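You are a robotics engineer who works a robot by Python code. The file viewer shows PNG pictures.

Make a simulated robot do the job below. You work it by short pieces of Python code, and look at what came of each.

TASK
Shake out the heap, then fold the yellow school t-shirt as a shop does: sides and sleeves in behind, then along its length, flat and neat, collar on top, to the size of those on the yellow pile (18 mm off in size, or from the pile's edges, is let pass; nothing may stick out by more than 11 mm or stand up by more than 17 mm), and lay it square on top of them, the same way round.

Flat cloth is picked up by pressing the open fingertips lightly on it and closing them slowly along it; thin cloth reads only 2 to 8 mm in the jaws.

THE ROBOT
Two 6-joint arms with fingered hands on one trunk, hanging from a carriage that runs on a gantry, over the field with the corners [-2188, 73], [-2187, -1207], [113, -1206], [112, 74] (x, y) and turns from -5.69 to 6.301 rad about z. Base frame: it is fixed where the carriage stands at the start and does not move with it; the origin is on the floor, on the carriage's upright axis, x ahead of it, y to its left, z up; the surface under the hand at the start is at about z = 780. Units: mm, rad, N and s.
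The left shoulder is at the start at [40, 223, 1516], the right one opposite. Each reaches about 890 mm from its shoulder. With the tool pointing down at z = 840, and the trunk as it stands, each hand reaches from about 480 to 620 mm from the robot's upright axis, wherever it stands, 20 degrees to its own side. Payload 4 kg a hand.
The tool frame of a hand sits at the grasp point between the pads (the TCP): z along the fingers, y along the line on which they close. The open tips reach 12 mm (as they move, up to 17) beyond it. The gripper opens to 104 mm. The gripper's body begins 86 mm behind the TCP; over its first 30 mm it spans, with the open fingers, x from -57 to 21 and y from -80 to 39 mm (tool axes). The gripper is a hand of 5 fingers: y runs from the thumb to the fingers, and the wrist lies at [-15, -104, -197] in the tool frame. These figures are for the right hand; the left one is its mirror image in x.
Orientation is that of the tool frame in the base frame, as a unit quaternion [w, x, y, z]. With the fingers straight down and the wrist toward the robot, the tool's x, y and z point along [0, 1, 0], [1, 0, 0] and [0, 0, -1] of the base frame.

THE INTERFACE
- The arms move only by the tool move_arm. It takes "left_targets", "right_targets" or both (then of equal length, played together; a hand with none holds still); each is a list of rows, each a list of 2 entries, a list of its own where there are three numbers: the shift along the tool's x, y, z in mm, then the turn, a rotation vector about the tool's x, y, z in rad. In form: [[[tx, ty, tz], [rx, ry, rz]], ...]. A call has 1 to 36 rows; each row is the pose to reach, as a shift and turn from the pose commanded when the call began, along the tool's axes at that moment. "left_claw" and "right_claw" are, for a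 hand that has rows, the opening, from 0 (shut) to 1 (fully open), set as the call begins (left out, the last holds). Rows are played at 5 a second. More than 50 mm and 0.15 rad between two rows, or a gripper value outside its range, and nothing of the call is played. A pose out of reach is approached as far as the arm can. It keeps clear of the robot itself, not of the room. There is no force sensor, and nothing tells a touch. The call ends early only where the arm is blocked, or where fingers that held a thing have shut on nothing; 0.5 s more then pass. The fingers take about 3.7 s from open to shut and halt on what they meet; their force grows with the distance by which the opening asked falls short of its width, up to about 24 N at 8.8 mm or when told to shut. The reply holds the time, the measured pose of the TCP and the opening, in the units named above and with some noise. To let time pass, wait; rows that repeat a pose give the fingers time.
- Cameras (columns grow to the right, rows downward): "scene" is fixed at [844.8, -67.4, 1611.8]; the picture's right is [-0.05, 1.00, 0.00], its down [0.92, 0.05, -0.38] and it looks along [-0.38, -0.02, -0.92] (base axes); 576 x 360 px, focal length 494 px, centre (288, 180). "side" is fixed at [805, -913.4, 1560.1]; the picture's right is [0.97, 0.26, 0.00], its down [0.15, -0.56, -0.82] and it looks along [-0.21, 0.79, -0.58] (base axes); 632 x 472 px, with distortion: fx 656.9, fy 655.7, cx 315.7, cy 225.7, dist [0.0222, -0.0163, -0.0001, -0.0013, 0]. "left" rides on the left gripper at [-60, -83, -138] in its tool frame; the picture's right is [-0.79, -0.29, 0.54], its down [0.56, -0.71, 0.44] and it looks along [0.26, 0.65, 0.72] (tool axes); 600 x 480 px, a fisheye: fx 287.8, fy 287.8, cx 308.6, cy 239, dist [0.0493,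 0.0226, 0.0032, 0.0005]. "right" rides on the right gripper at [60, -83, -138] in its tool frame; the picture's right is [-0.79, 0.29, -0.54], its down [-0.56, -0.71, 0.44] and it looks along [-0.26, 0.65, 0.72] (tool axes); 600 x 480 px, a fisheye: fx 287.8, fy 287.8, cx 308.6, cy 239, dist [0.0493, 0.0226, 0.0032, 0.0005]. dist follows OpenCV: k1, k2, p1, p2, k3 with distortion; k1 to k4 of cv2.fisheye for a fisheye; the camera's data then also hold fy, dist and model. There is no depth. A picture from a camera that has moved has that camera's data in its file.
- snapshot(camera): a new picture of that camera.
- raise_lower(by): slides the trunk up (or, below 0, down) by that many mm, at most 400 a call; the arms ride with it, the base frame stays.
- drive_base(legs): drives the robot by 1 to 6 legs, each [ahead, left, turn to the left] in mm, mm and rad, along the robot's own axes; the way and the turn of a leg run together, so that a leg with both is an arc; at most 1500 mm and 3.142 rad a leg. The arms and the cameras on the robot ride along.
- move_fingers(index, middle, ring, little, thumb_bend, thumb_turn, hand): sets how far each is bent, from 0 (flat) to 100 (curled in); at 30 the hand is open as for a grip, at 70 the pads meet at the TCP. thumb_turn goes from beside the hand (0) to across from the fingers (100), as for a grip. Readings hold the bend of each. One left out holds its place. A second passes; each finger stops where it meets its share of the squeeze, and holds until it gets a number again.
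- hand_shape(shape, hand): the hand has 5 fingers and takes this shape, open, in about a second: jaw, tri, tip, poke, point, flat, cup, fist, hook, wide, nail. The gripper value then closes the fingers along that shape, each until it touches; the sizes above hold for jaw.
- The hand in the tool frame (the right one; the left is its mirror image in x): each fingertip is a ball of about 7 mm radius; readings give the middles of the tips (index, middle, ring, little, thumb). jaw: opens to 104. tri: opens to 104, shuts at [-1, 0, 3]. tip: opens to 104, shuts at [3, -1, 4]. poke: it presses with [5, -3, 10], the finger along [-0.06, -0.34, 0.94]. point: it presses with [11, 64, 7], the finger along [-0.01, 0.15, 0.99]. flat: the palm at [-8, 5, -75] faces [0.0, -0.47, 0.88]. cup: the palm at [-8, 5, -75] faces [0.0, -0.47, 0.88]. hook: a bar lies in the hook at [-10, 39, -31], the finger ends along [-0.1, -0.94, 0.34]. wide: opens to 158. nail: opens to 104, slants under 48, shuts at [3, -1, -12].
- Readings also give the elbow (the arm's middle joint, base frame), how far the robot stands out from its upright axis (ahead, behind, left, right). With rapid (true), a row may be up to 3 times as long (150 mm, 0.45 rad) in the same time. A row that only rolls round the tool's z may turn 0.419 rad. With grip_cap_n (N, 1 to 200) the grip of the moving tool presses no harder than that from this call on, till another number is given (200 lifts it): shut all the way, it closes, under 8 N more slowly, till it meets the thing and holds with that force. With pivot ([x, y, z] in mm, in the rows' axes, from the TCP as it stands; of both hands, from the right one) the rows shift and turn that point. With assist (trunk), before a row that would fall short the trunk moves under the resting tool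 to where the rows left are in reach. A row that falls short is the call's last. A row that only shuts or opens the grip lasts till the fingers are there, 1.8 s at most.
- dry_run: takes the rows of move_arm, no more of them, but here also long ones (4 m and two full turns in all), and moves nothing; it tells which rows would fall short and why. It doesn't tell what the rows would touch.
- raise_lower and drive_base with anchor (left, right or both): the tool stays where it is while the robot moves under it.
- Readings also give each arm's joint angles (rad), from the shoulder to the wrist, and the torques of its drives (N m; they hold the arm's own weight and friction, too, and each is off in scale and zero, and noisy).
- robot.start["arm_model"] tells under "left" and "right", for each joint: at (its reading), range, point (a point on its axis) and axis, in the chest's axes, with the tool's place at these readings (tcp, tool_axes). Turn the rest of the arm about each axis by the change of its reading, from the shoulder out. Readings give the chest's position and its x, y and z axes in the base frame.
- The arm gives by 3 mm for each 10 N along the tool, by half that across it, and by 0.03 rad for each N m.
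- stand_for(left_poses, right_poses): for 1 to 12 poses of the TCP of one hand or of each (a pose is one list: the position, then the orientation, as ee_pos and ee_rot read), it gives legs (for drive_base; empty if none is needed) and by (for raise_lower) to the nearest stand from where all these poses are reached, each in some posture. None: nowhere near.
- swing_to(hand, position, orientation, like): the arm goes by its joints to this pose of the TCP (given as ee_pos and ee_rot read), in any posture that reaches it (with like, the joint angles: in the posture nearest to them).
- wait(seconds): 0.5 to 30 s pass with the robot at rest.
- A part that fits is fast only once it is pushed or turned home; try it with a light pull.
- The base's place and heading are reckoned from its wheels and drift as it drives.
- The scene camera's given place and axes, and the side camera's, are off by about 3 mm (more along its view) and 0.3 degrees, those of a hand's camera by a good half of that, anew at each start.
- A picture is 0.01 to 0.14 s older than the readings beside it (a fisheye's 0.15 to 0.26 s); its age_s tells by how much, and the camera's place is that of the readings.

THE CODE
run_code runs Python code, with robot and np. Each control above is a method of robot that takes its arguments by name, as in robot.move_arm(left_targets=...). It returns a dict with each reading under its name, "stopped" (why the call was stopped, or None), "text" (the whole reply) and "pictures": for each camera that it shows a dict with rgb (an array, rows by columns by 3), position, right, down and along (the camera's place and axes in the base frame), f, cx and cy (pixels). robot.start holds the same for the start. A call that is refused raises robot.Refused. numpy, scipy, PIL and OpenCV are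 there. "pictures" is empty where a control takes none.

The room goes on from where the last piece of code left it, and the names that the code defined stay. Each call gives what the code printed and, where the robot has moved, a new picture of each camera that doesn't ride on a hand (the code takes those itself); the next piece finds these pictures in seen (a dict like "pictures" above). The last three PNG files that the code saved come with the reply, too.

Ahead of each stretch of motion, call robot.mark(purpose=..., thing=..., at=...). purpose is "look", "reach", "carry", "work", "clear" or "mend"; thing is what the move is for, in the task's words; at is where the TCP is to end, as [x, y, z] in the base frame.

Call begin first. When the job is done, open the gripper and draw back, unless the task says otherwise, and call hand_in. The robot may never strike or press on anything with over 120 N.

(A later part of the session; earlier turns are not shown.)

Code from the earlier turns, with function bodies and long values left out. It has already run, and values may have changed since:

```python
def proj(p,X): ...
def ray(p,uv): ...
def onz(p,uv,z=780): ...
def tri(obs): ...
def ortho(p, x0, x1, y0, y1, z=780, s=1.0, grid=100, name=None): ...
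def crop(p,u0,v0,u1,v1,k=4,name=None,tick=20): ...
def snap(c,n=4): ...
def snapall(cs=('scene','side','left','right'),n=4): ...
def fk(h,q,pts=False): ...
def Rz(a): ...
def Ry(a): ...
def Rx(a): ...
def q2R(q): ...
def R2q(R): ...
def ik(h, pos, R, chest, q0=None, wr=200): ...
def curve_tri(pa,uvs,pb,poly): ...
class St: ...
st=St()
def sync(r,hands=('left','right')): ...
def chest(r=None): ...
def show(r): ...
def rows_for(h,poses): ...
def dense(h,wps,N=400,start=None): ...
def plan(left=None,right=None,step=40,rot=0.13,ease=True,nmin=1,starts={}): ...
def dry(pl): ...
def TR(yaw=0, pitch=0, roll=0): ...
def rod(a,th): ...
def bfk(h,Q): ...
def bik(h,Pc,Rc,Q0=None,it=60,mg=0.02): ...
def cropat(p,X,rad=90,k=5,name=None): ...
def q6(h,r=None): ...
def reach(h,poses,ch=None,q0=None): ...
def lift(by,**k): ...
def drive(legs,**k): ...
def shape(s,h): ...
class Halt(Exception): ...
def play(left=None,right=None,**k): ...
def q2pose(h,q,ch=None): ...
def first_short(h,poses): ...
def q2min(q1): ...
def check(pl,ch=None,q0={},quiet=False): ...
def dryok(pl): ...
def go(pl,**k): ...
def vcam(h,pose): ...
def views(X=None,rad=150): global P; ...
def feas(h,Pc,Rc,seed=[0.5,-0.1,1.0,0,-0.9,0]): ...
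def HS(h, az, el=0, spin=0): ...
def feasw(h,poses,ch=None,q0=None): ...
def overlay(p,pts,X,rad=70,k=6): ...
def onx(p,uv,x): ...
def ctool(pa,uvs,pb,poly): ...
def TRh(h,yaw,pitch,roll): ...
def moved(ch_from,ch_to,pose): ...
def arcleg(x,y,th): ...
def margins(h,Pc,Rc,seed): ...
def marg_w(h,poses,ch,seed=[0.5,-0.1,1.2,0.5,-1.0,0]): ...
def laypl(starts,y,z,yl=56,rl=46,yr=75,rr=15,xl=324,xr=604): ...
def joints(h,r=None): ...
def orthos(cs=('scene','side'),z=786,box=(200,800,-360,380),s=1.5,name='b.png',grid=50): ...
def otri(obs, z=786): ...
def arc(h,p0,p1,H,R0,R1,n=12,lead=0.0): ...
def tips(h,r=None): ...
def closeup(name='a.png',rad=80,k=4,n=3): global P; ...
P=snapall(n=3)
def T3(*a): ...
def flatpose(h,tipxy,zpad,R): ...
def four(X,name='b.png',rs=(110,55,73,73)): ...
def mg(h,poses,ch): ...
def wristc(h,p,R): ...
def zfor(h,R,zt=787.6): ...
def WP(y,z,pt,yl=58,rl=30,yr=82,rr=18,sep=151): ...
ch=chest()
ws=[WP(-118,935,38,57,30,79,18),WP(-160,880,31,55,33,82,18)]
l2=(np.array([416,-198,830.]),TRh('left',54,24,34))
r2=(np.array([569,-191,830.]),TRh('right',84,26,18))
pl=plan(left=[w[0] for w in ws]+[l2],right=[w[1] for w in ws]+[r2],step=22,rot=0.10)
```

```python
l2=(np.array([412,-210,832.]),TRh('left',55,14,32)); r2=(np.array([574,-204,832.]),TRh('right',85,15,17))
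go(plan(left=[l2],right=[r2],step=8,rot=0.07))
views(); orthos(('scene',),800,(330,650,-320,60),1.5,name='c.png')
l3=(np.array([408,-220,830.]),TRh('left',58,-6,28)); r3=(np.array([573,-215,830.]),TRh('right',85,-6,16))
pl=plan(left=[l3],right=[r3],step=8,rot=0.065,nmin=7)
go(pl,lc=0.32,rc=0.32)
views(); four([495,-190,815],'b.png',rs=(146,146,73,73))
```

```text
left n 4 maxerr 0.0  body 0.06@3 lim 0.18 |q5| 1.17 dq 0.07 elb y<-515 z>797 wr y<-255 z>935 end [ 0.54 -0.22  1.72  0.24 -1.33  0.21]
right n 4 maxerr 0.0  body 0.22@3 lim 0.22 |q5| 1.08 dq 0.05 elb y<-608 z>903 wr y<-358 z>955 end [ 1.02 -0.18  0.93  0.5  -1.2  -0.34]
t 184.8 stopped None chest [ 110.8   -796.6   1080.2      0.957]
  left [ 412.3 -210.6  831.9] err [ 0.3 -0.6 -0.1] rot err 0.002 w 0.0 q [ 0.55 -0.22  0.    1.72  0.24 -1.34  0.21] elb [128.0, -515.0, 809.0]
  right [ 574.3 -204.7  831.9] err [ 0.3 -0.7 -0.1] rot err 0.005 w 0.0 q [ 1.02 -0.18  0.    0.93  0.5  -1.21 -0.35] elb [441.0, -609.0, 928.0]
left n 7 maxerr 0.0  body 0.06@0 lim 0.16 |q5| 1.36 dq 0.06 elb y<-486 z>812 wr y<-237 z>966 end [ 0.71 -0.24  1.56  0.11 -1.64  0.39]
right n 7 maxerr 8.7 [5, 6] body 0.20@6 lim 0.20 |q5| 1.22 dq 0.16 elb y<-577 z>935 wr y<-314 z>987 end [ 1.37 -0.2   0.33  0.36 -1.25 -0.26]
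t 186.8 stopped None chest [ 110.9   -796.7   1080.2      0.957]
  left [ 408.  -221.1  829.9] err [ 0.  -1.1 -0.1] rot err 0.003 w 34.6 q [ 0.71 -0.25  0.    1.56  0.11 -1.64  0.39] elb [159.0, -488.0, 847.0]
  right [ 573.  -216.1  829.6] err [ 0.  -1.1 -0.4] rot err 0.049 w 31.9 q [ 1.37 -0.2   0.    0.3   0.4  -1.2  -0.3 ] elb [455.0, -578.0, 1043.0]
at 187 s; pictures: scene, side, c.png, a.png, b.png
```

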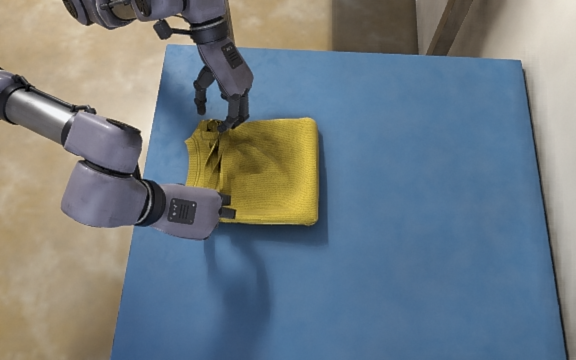

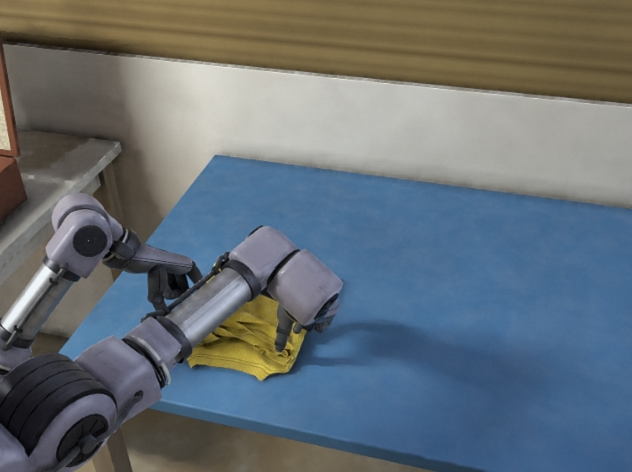

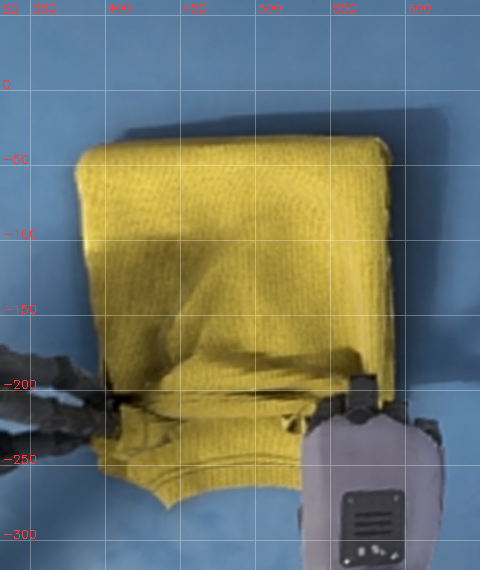

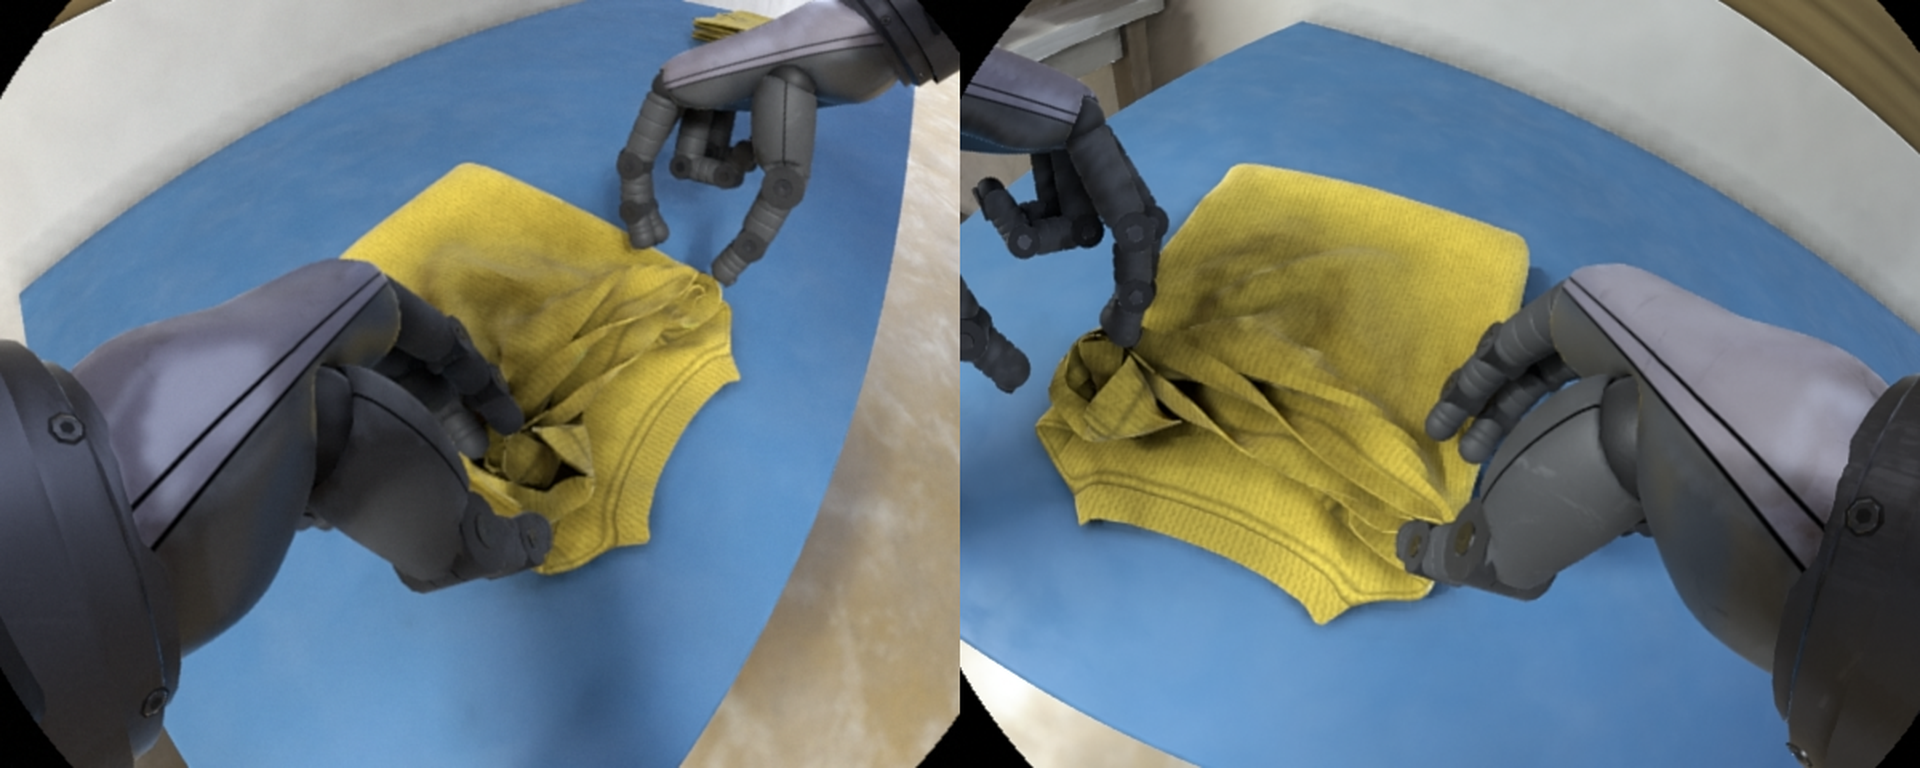

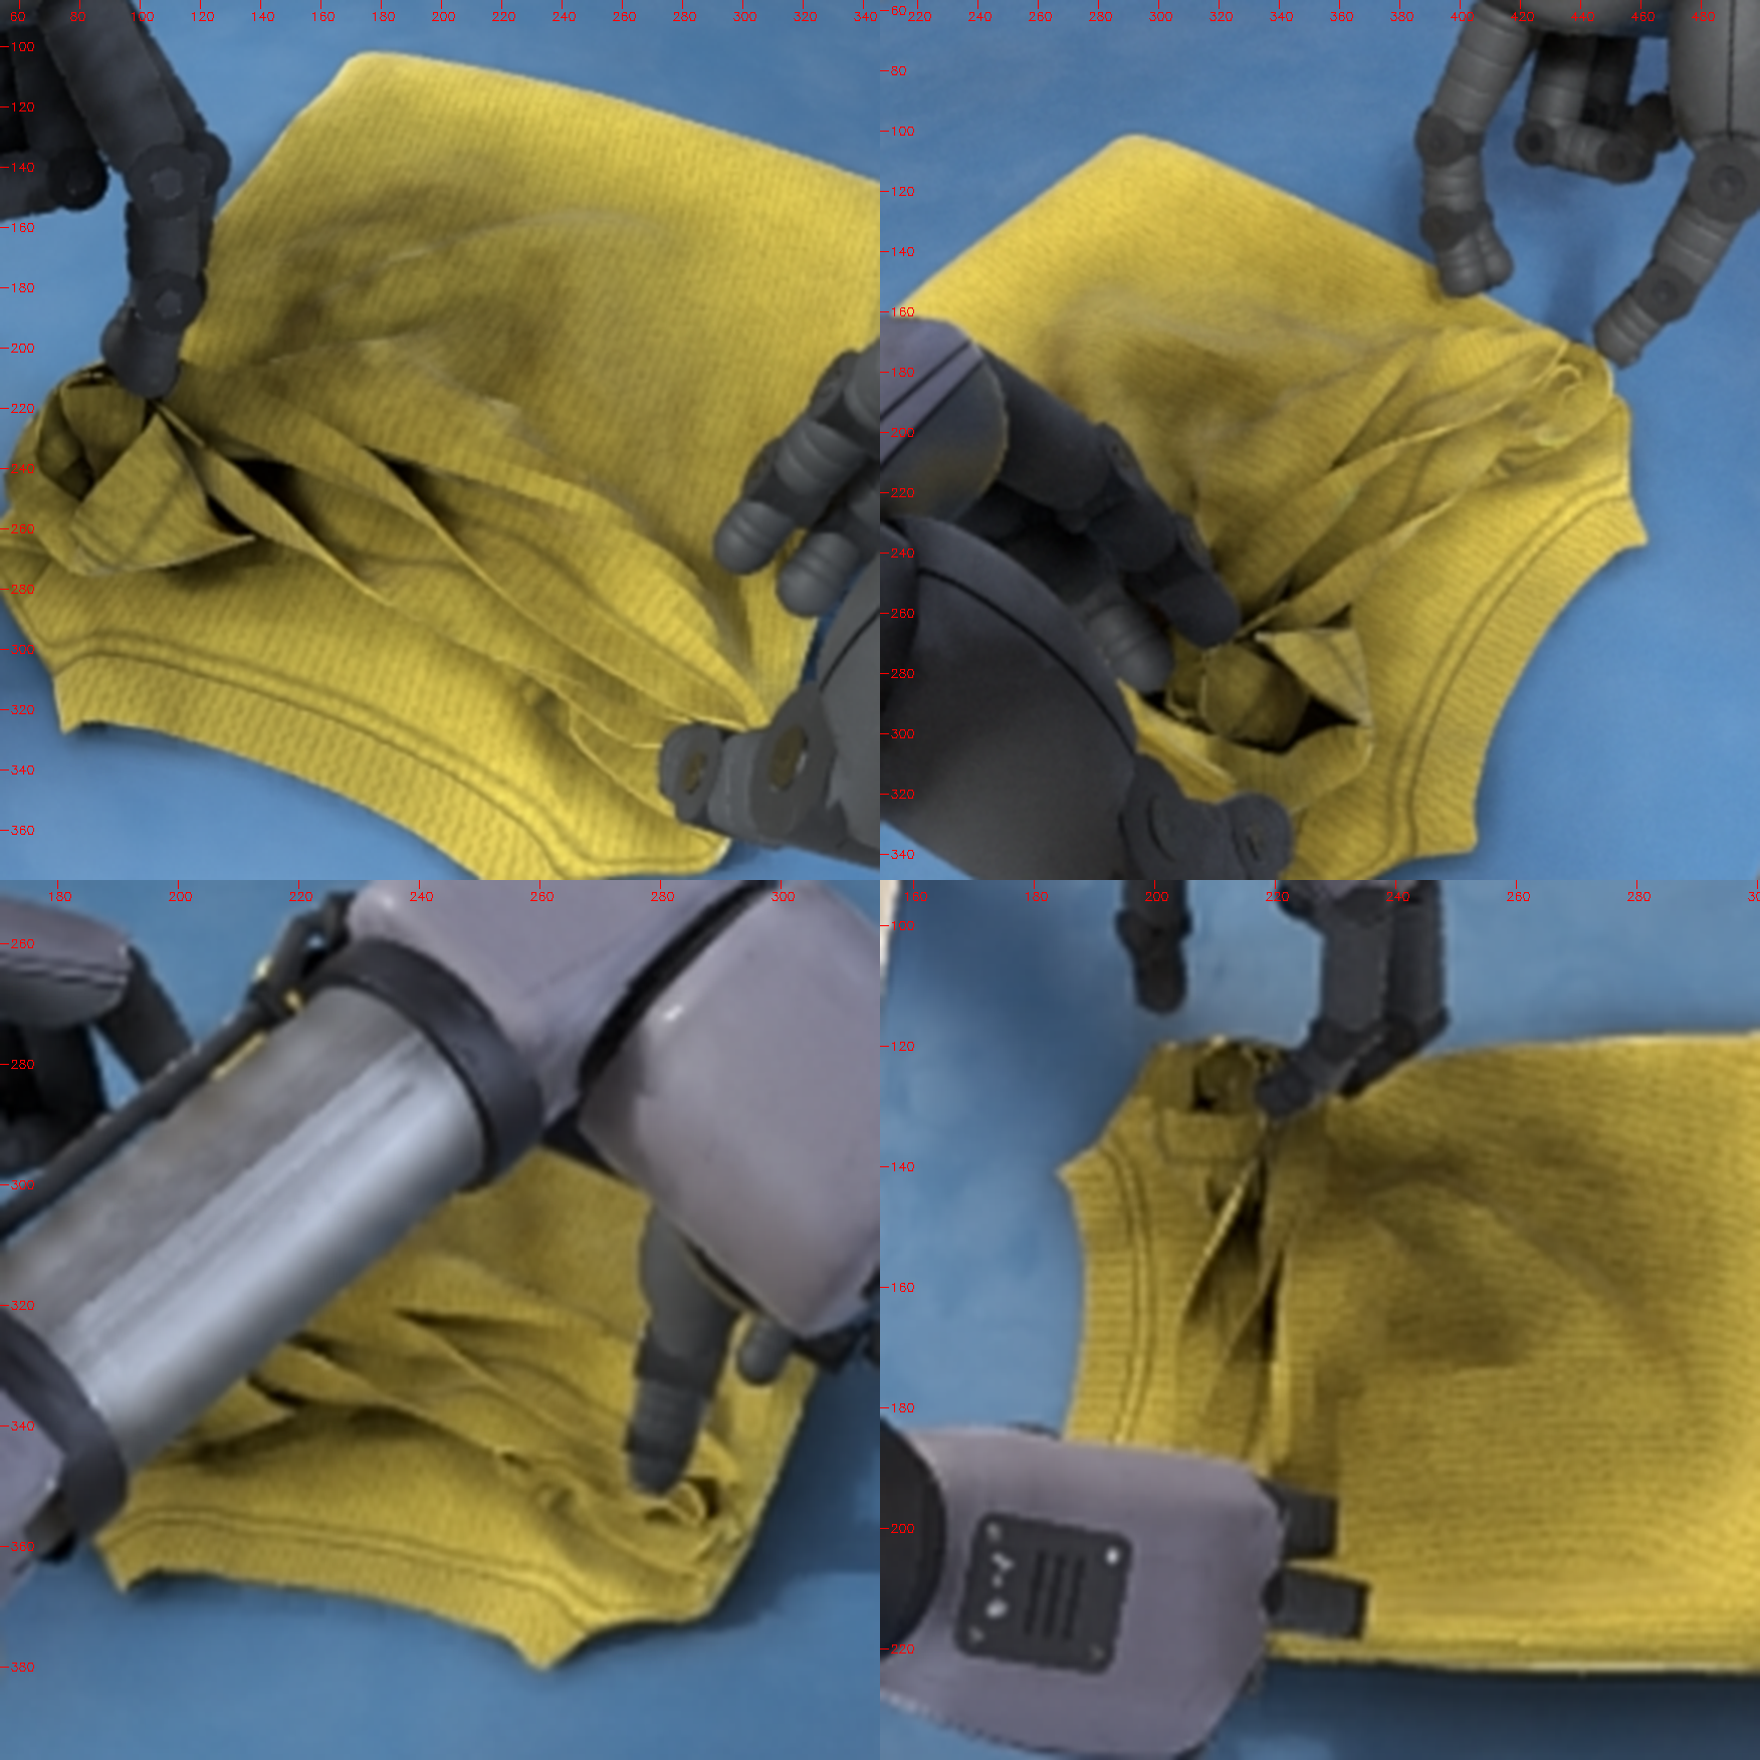

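```python
P25=P
print(np.round(tips('left'),1),np.round(tips('right'),1))
print('curl apex',T3(('right',104,218),('left',326,268),('scene',217.5,133)))
print('flap tip',T3(('right',138,263),('left',363,265),('scene',211,145)))
print('outer hem mid',T3(('right',186,238),('left',358,212),('side',237,321.5)))
print('inner hem',T3(('right',175,282),('scene',205,166)))
print('tips',T3(('right',76,327),('left',405,337),('scene',184,140.5)),T3(('left',461,237),('side',260.5,380)))
orthos(('scene','side','left','right'),808,(370,620,-300,-140),1.95)
```

```text
[[ 428.  -205.5  827.5]
 [ 413.9 -197.9  818.8]
 [ 396.2 -243.1  829. ]] [[ 566.5 -192.   826.6]
 [ 583.1 -194.2  821.6]
 [ 569.1 -240.9  828.3]]
curl apex (array([ 432.7, -212.9,  822.9]), [0.5, 2.0, 2.4])
flap tip (array([ 457.3, -225.3,  806.8]), [6.5, 0.8, 6.0])
outer hem mid (array([ 486.9, -198.9,  820.2]), [3.5, 1.1, 3.5])
inner hem (array([ 497.1, -231. ,  817.1]), [0.2, 0.2])
tips (array([ 436.7, -279.8,  788.1]), [2.2, 1.2, 2.6]) (array([ 547.7, -273.7,  784.1]), [1.8, 1.8])
at 187 s; pictures: b.png
```

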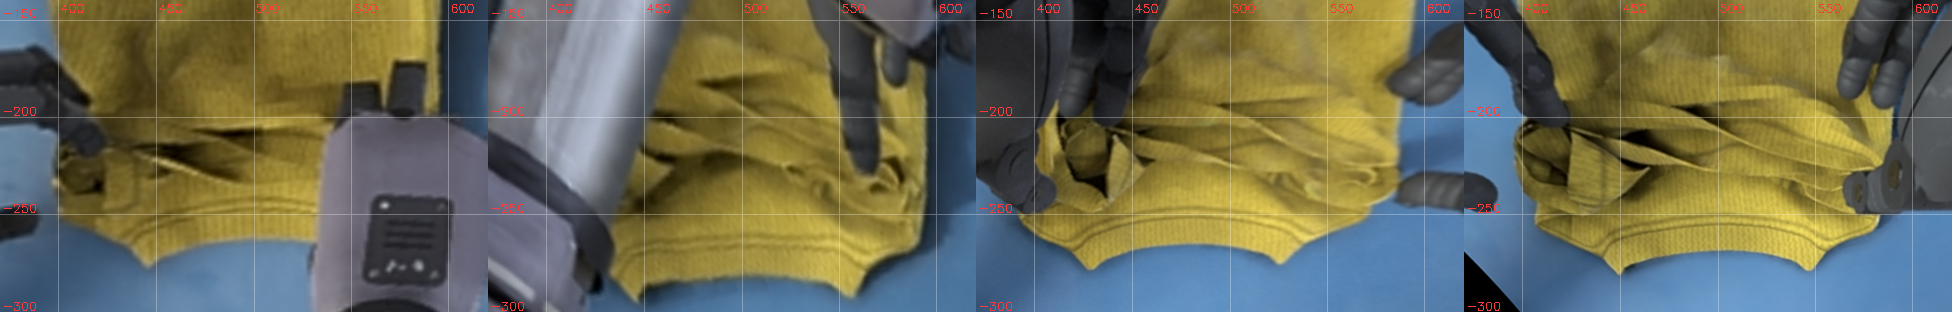

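```python
sync(st.r)
RRp=TRh('right',84,0,9); rp=np.array([570,-218,810.])
l1=(np.array([408,-228,826.]),TRh('left',57,-9,30))
l2=(np.array([408,-250,819.]),TRh('left',54,-14,32))
l3=(np.array([408,-268,813.]),TRh('left',51,-17,33))
for l in (l1,l2,l3): print(np.round(np.array(st.r['left_fingertips'])[[0,1,4]]@l[1].T+l[0]).tolist(),np.round(mg('left',[l],chest()),2))
print(np.round(np.array(st.r['right_fingertips'])[[0,1,4]]@RRp.T+rp).tolist(),mg('right',[(rp,RRp)],chest()))
pa=plan(right=[(rp,RRp)],step=7); pb=plan(left=[l1,l2,l3],step=9)
nL=len(pa['right']); 
pl={'left':[(st.cmd['left'][0],st.cmd['left'][1])]*(nL-1)+pb['left'],'right':pa['right']+[pa['right'][-1]]*(len(pb['left'])-1)}
print(check(pl),dryok(pl))
```

```text
[[428.0, -213.0, 823.0], [414.0, -206.0, 813.0], [396.0, -250.0, 827.0]] [0.3]
[[429.0, -236.0, 814.0], [415.0, -229.0, 804.0], [395.0, -271.0, 822.0]] [0.25]
[[429.0, -256.0, 807.0], [416.0, -248.0, 797.0], [394.0, -288.0, 817.0]] [0.2]
[[564.0, -194.0, 807.0], [581.0, -196.0, 804.0], [566.0, -243.0, 807.0]] [0.379]
left n 10 maxerr 0.0  body 0.08@2 lim 0.15 |q5| 1.64 dq 0.04 elb y<-482 z>846 wr y<-231 z>994 end [ 0.71 -0.25  1.54  0.25 -1.81  0.44]
right n 10 maxerr 0.0  body 0.15@3 lim 0.15 |q5| 1.25 dq 0.15 elb y<-580 z>962 wr y<-317 z>1003 end [ 1.12 -0.25  0.73  0.21 -1.28 -0.26]
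True True
at 187 s; pictures: scene, side
```

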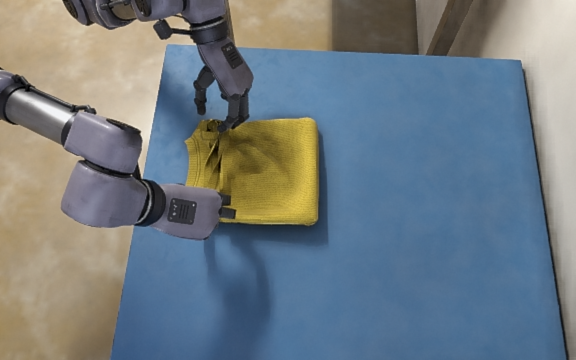

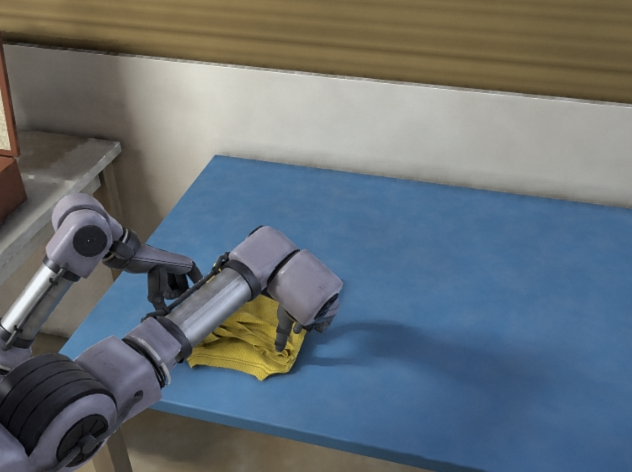

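```python
robot.mark(purpose='work',thing='yellow school t-shirt (stroke the hem corner flat)',at=[408,-268,820])
rp=np.array([570,-218,807.])
l1=(np.array([408,-230,829.]),TRh('left',57,-9,28))
l2=(np.array([408,-251,824.]),TRh('left',54,-14,29))
l3=(np.array([408,-269,818.]),TRh('left',51,-17,30))
pa=plan(right=[(rp,RRp)],step=8); pb=plan(left=[l1,l2,l3],step=9)
nL=len(pa['right'])
pl={'left':[(st.cmd['left'][0],st.cmd['left'][1])]*(nL-1)+pb['left'],'right':pa['right']+[pa['right'][-1]]*(len(pb['left'])-1)}
go(pl)
views(); four([495,-200,810],'b.png',rs=(146,146,73,73))
```

```text
left n 10 maxerr 0.0  body 0.07@9 lim 0.13 |q5| 1.64 dq 0.04 elb y<-485 z>846 wr y<-236 z>1005 end [ 0.73 -0.27  1.53  0.19 -1.83  0.41]
right n 10 maxerr 0.0  body 0.15@6 lim 0.15 |q5| 1.25 dq 0.15 elb y<-580 z>962 wr y<-317 z>1000 end [ 1.12 -0.25  0.72  0.21 -1.27 -0.26]
t 189.1 stopped None chest [ 110.9   -796.6   1080.3      0.957]
  left [ 408.3 -269.1  818.1] err [ 0.3 -0.1  0.1] rot err 0.003 w 34.6 q [ 0.73 -0.27  0.    1.53  0.19 -1.83  0.41] elb [167.0, -490.0, 853.0]
  right [ 570.  -217.9  807.2] err [0.  0.1 0.2] rot err 0.006 w 31.9 q [ 1.12 -0.25  0.    0.72  0.2  -1.27 -0.26] elb [426.0, -587.0, 962.0]
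at 189 s; pictures: scene, side, a.png, b.png
```

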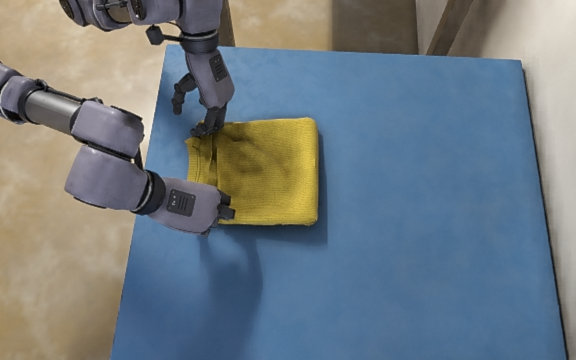

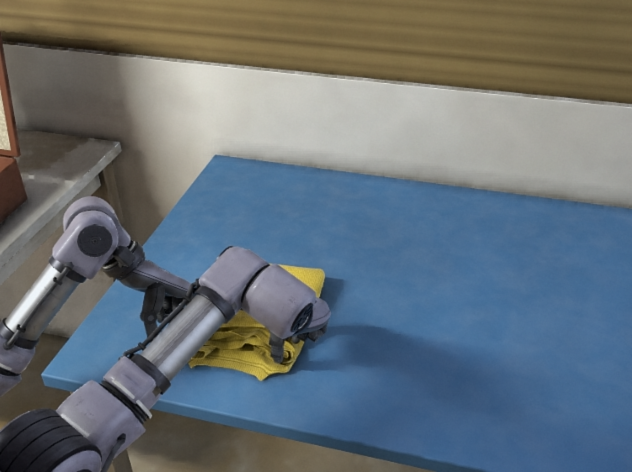

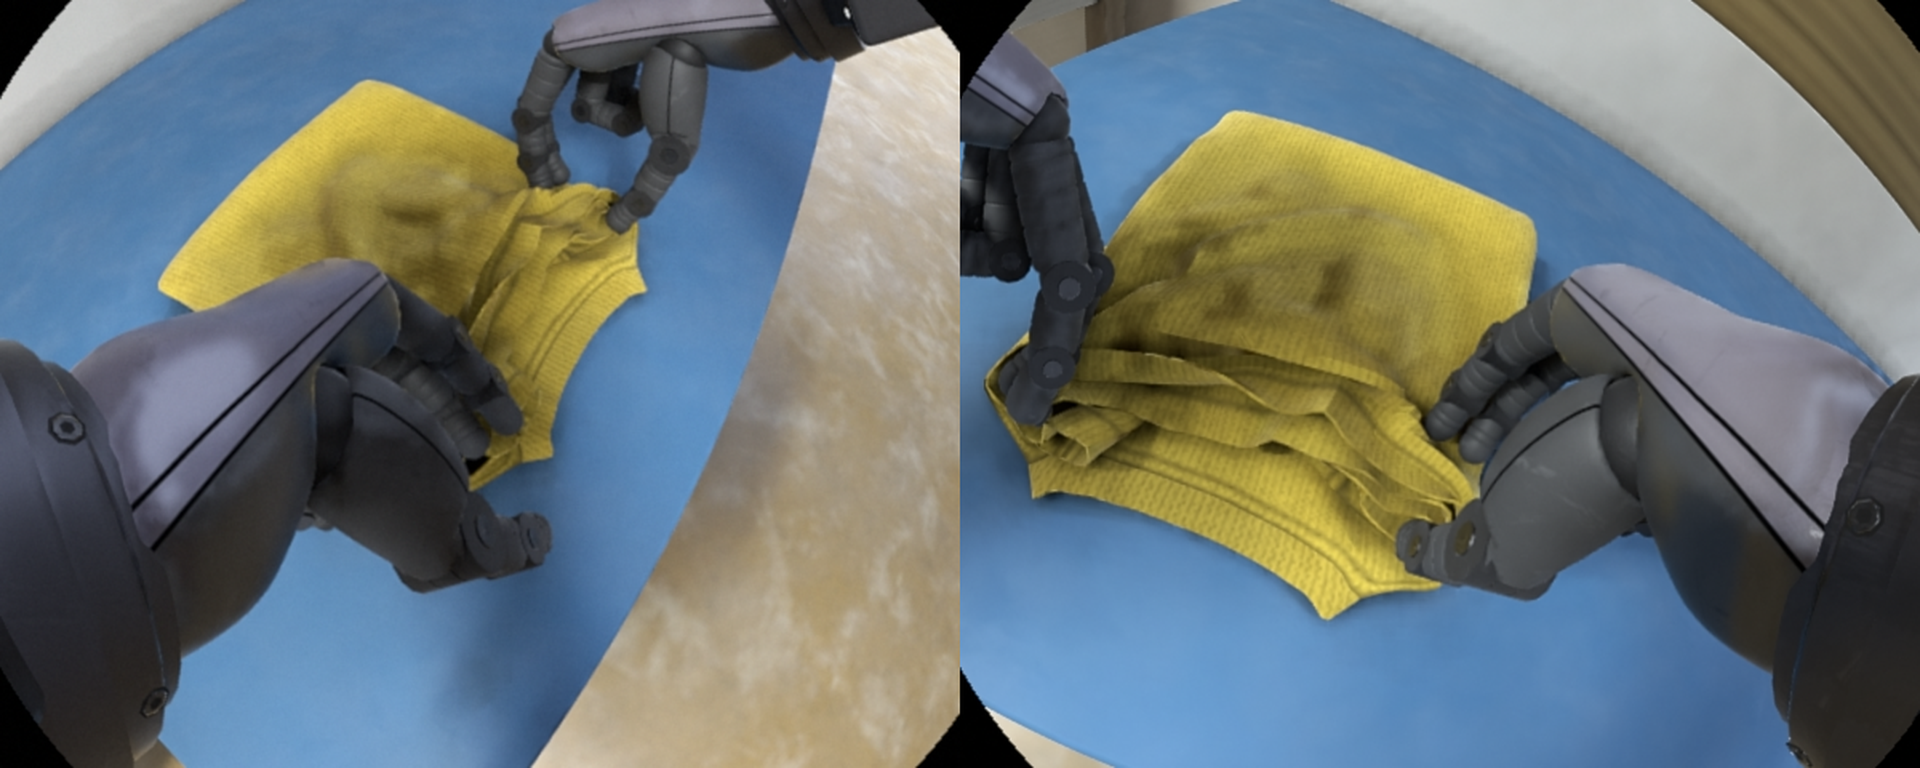

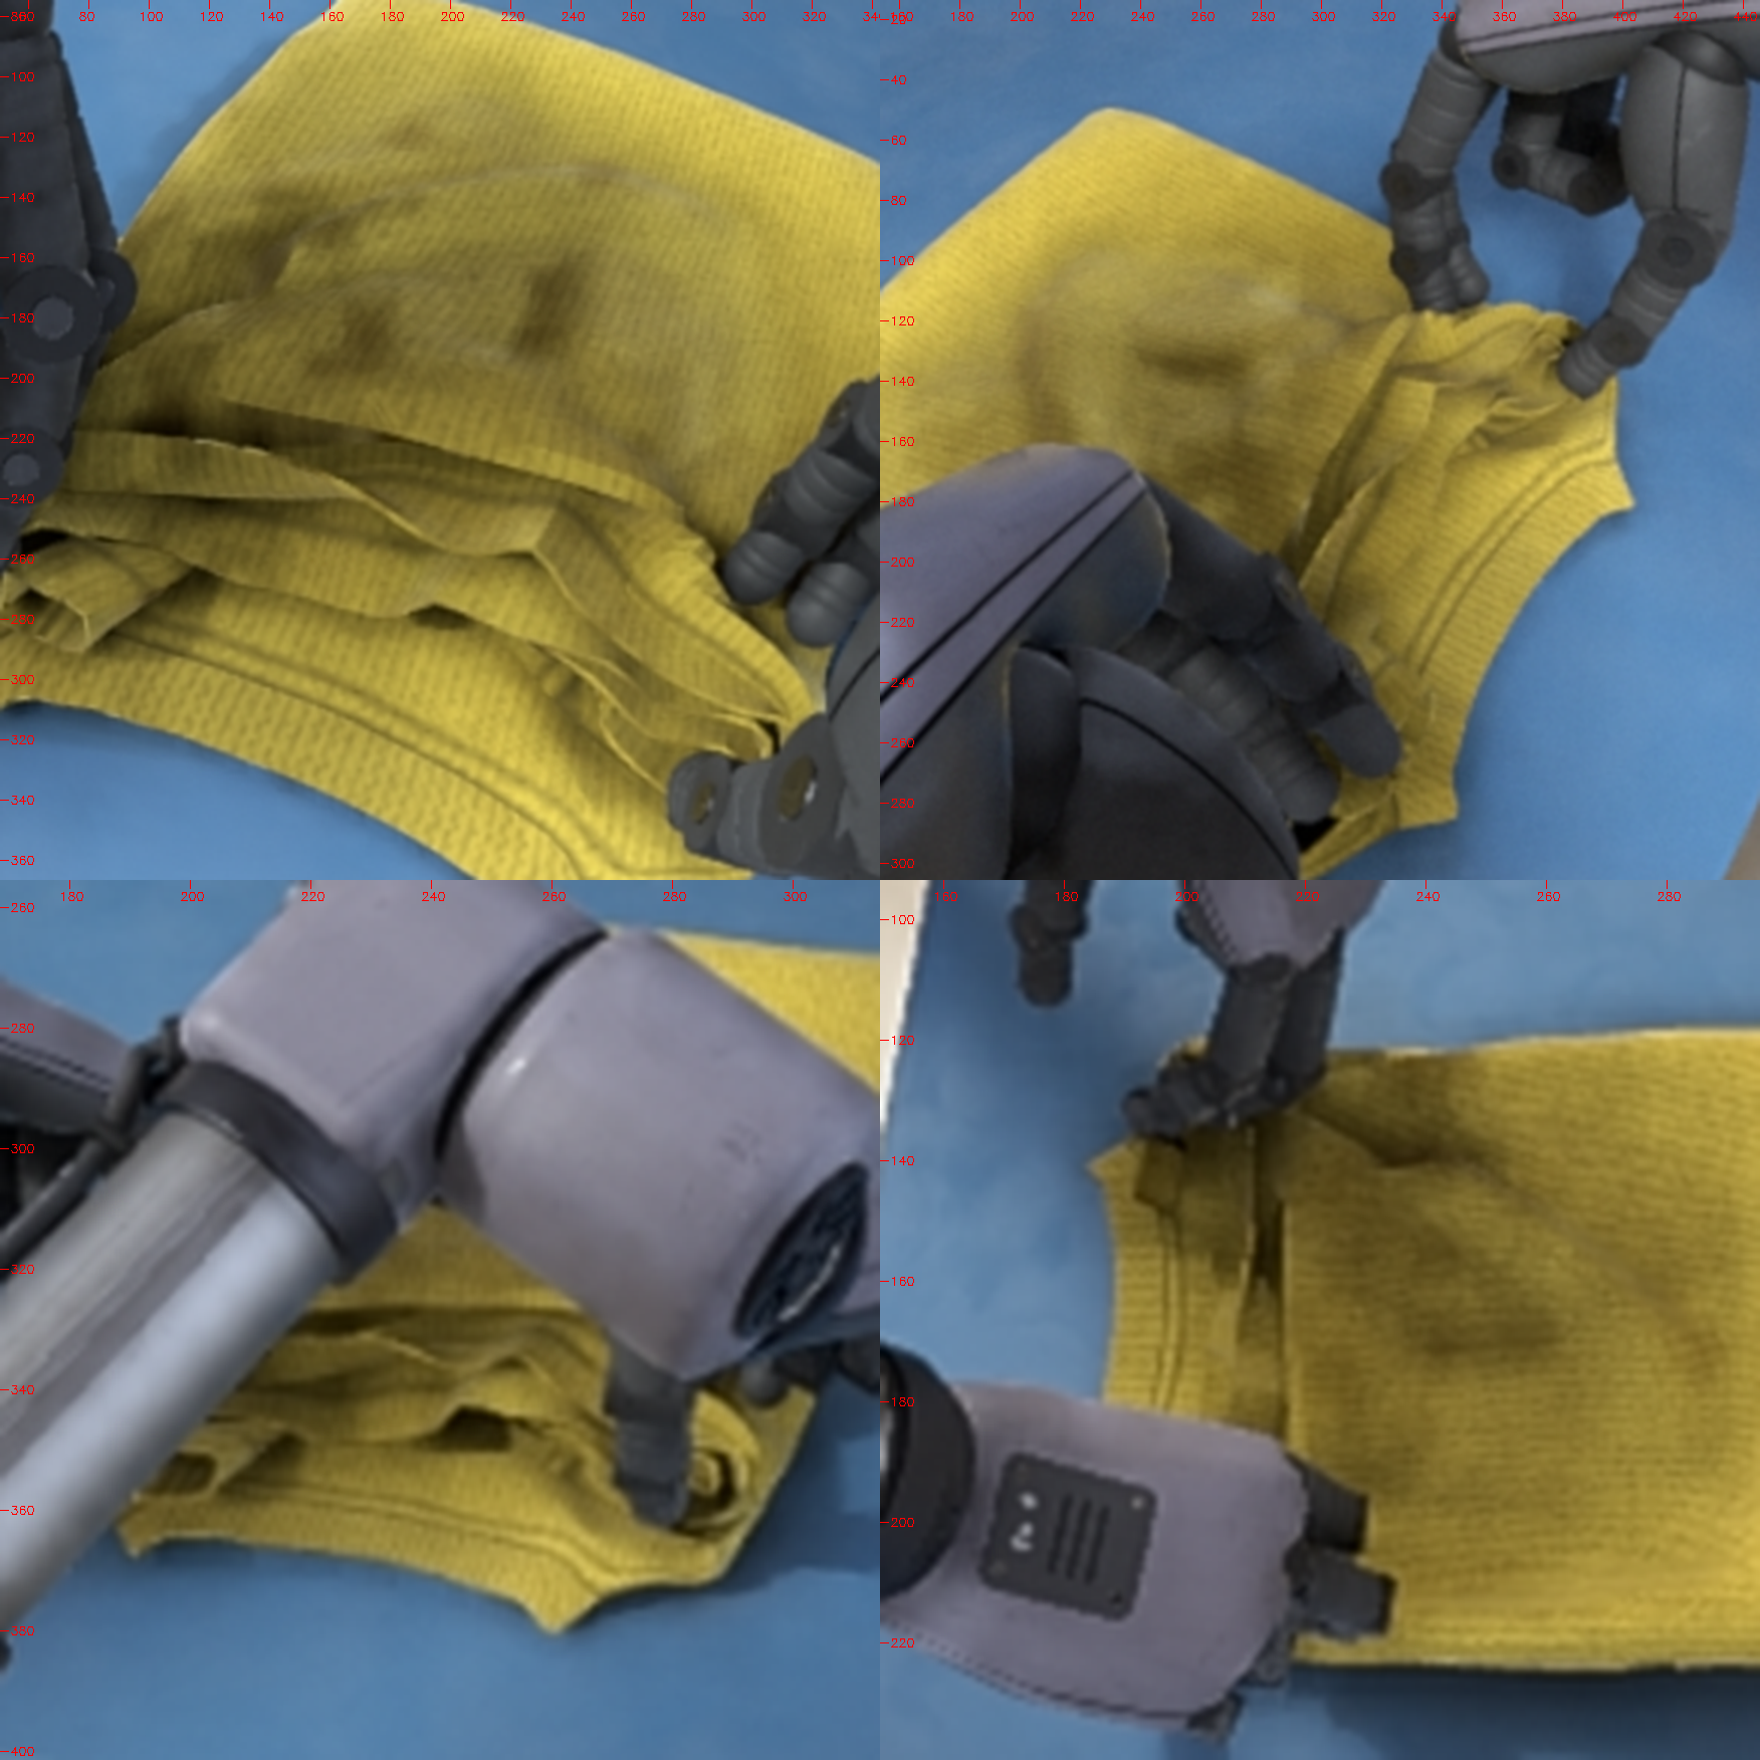

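```python
gL=np.array([407,-58,799.]); gR=np.array([568,-50,798.])
best=[]
offs=[np.array(o) for o in ((0,0,0),(0,0,60))]
Lo=[(yl,-10,rl) for yl in (60,68,76) for rl in (20,27)]
Ro=[(yr,-10,rr) for yr in (76,84) for rr in (12,20)]
L=[(gL+o,TRh('left',*a)) for a in Lo for o in offs]; Rr=[(gR+o,TRh('right',*a)) for a in Ro for o in offs]
for cz in (1080,1120):
  for th in (50,52.5,55,57.5):
    for y in (-570,-590,-610,-630):
        ch=(110,y,cz,np.radians(th))
        a=mg('left',L,ch).reshape(-1,2).min(1); b=mg('right',Rr,ch).reshape(-1,2).min(1)
        if a.max()>0.05 and b.max()>0.1: print(cz,th,y,np.round(a,2),np.round(b,2))
orthos(('scene','side','left','right'),800,(350,630,-130,20),1.7)
```

```text
1080 50 -590 [-0.02  0.11 -0.17 -0.07 -1.   -0.25] [ 0.22  0.15 -0.02 -1.  ]
1080 57.5 -630 [-0.02  0.08 -1.   -0.08 -1.   -1.  ] [ 0.11 -0.03 -1.   -1.  ]
at 189 s; pictures: b.png
```

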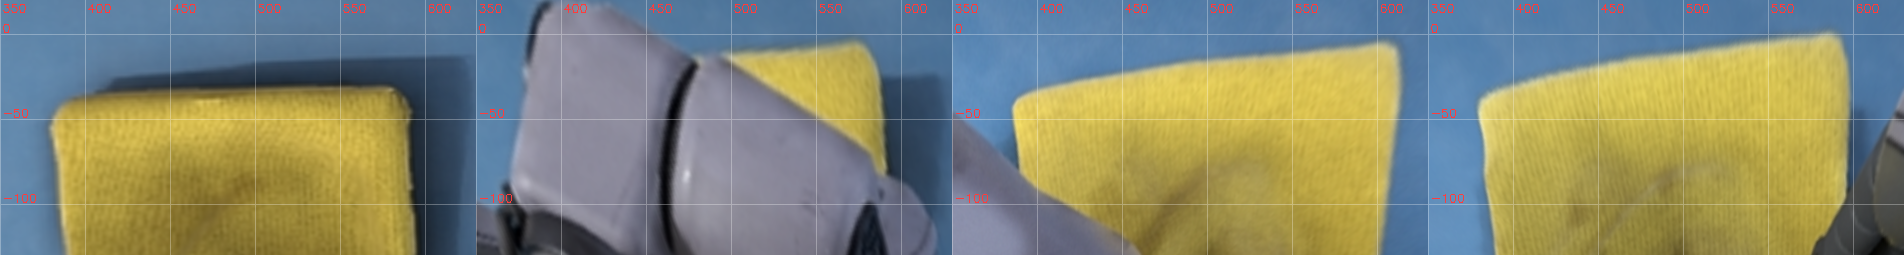

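```python
gL=np.array([407,-57,798.]); gR=np.array([567,-50,797.])
Lo=[(yl,-5,rl) for yl in (62,70) for rl in (26,)]
Ro=[(yr,-6,rr) for yr in (78,85) for rr in (14,)]
L=[(gL+o,TRh('left',*a)) for a in Lo for o in offs]; Rr=[(gR+o,TRh('right',*a)) for a in Ro for o in offs]
best=[]
for cz in (1040,1080):
  for th in (49,51,53,55,57):
    for y in range(-580,-660,-10):
        ch=(110,y,cz,np.radians(th))
        a=mg('left',L,ch).reshape(-1,2).min(1); b=mg('right',Rr,ch).reshape(-1,2).min(1)
        best.append((round(float(min(a[0],b[0])),2),cz,th,y,np.round(a,2),np.round(b,2)))
best.sort(key=lambda v:-v[0])
for b in best[:6]: print(b)
for b in [b for b in best if b[1]==1080][:5]: print(b)
```

```text
(0.14, 1040, 49, -600, array([ 0.14, -0.06]), array([0.21, 0.02]))
(0.12, 1040, 51, -610, array([ 0.12, -0.07]), array([ 0.23, -0.03]))
(0.1, 1040, 53, -620, array([ 0.1 , -0.08]), array([ 0.22, -0.11]))
(0.09, 1040, 55, -630, array([ 0.09, -0.09]), array([ 0.2 , -0.15]))
(0.09, 1080, 49, -600, array([ 0.09, -0.1 ]), array([ 0.17, -1.  ]))
(0.08, 1040, 57, -640, array([ 0.08, -0.1 ]), array([ 0.18, -1.  ]))
(0.09, 1080, 49, -600, array([ 0.09, -0.1 ]), array([ 0.17, -1.  ]))
(0.07, 1080, 51, -610, array([ 0.07, -0.12]), array([ 0.15, -1.  ]))
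(0.05, 1080, 53, -620, array([ 0.05, -0.13]), array([ 0.13, -1.  ]))
(0.04, 1080, 55, -630, array([ 0.04, -0.14]), array([ 0.11, -1.  ]))
(0.03, 1080, 57, -640, array([ 0.03, -0.14]), array([ 0.09, -1.  ]))
at 189 s; pictures: none, as the robot has not moved
```

```python
RL_=TRh('left',60,-5,27); RR_=TRh('right',77,-6,14)
for cz in (1080,1095,1110):
  for y in (-592,-600):
    ch=(110,y,cz,np.radians(49))
    ok,q,J=feasw('left',[(gL,RL_)],ch); print(cz,y,np.round(J[0][2:4]).tolist(),np.round(mg('left',[(gL,RL_)],ch),2),np.round(mg('right',[(gR,RR_)],ch),2))
```

```text
1080 -592 [[156.0, -323.0, 805.0], [219.0, -254.0, 849.0]] [0.08] [0.22]
1080 -600 [[153.0, -323.0, 806.0], [217.0, -253.0, 850.0]] [0.16] [0.19]
1095 -592 [[150.0, -327.0, 815.0], [215.0, -257.0, 856.0]] [0.07] [0.23]
1095 -600 [[148.0, -327.0, 817.0], [213.0, -257.0, 856.0]] [0.15] [0.15]
1110 -592 [[145.0, -331.0, 826.0], [211.0, -260.0, 862.0]] [0.06] [0.23]
1110 -600 [[143.0, -331.0, 827.0], [209.0, -260.0, 863.0]] [0.13] [0.09]
at 189 s; pictures: none, as the robot has not moved
```

```python
robot.mark(purpose='reach',thing='yellow school t-shirt (ends of the fold, to turn it over)',at=[407,-57,798])
lift(25)
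chT=(110,-597,chest()[2],np.radians(49)); ch0=chest()
pre={'left':(gL+[0,3,68],RL_),'right':(gR+[0,3,68],RR_)}
rel={h:moved(chT,ch0,pre[h]) for h in pre}
print({h:np.round(rel[h][0]) for h in rel})
go(plan(left=[rel['left']],right=[rel['right']],step=25,rot=0.1),lc=0.38,rc=0.38)
views(); P26=P; orthos(('scene','side','left','right'),805,(350,630,-310,20),1.7,name='c.png')
drive([arcleg(110,-597,np.radians(49))])
views(); orthos(('scene','side','left','right'),805,(350,630,-130,20),1.7)
```

```text
t 190.3 stopped None chest [ 110.7   -797.    1105.2      0.957]
  left [ 407.8 -268.9  841.8] err [0. 0. 0.] rot err 0.000 w 34.6 q [ 0.73 -0.27  0.    1.53  0.19 -1.83  0.41] elb [166.0, -490.0, 877.0]
  right [ 569.8 -218.5  832.2] err [0. 0. 0.] rot err 0.000 w 31.9 q [ 1.12 -0.25  0.    0.73  0.2  -1.28 -0.26] elb [426.0, -587.0, 987.0]
{'left': array([ 351., -227.,  866.]), 'right': array([ 509., -203.,  865.])}
left n 5 maxerr 0.0  body 0.07@1 lim 0.14 |q5| 1.74 dq 0.07 elb y<-492 z>848 wr y<-242 z>1031 end [ 0.61 -0.22  1.79  0.03 -1.74  0.45]
right n 5 maxerr 0.0  body 0.07@4 lim 0.07 |q5| 1.29 dq 0.04 elb y<-570 z>990 wr y<-295 z>1030 end [ 1.22 -0.33  0.62  0.19 -1.36 -0.1 ]
t 191.7 stopped None chest [ 111.1   -796.5   1105.2      0.957]
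  left [ 351.2 -226.4  867.2] err [0.2 0.2 1.2] rot err 0.009 w 39.5 q [ 0.61 -0.23  0.    1.8   0.03 -1.74  0.45] elb [140.0, -502.0, 848.0]
  right [ 509.6 -202.4  865.6] err [0.1 1.  0.6] rot err 0.004 w 37.2 q [ 1.23 -0.33  0.    0.61  0.19 -1.35 -0.1 ] elb [406.0, -569.0, 1024.0]
t 193.6 stopped None chest [ 111.7   -597.    1105.3      0.855]
  left [408.6 -53.9 868. ] err [0. 0. 0.] rot err 0.000 w 39.5 q [ 0.61 -0.23  0.    1.8   0.03 -1.74  0.45] elb [171.0, -307.0, 849.0]
  right [568.9 -46.4 865.6] err [0. 0. 0.] rot err 0.000 w 37.2 q [ 1.23 -0.33  0.    0.61  0.19 -1.35 -0.11] elb [429.0, -401.0, 1024.0]
at 194 s; pictures: scene, side, c.png, a.png, b.png
```

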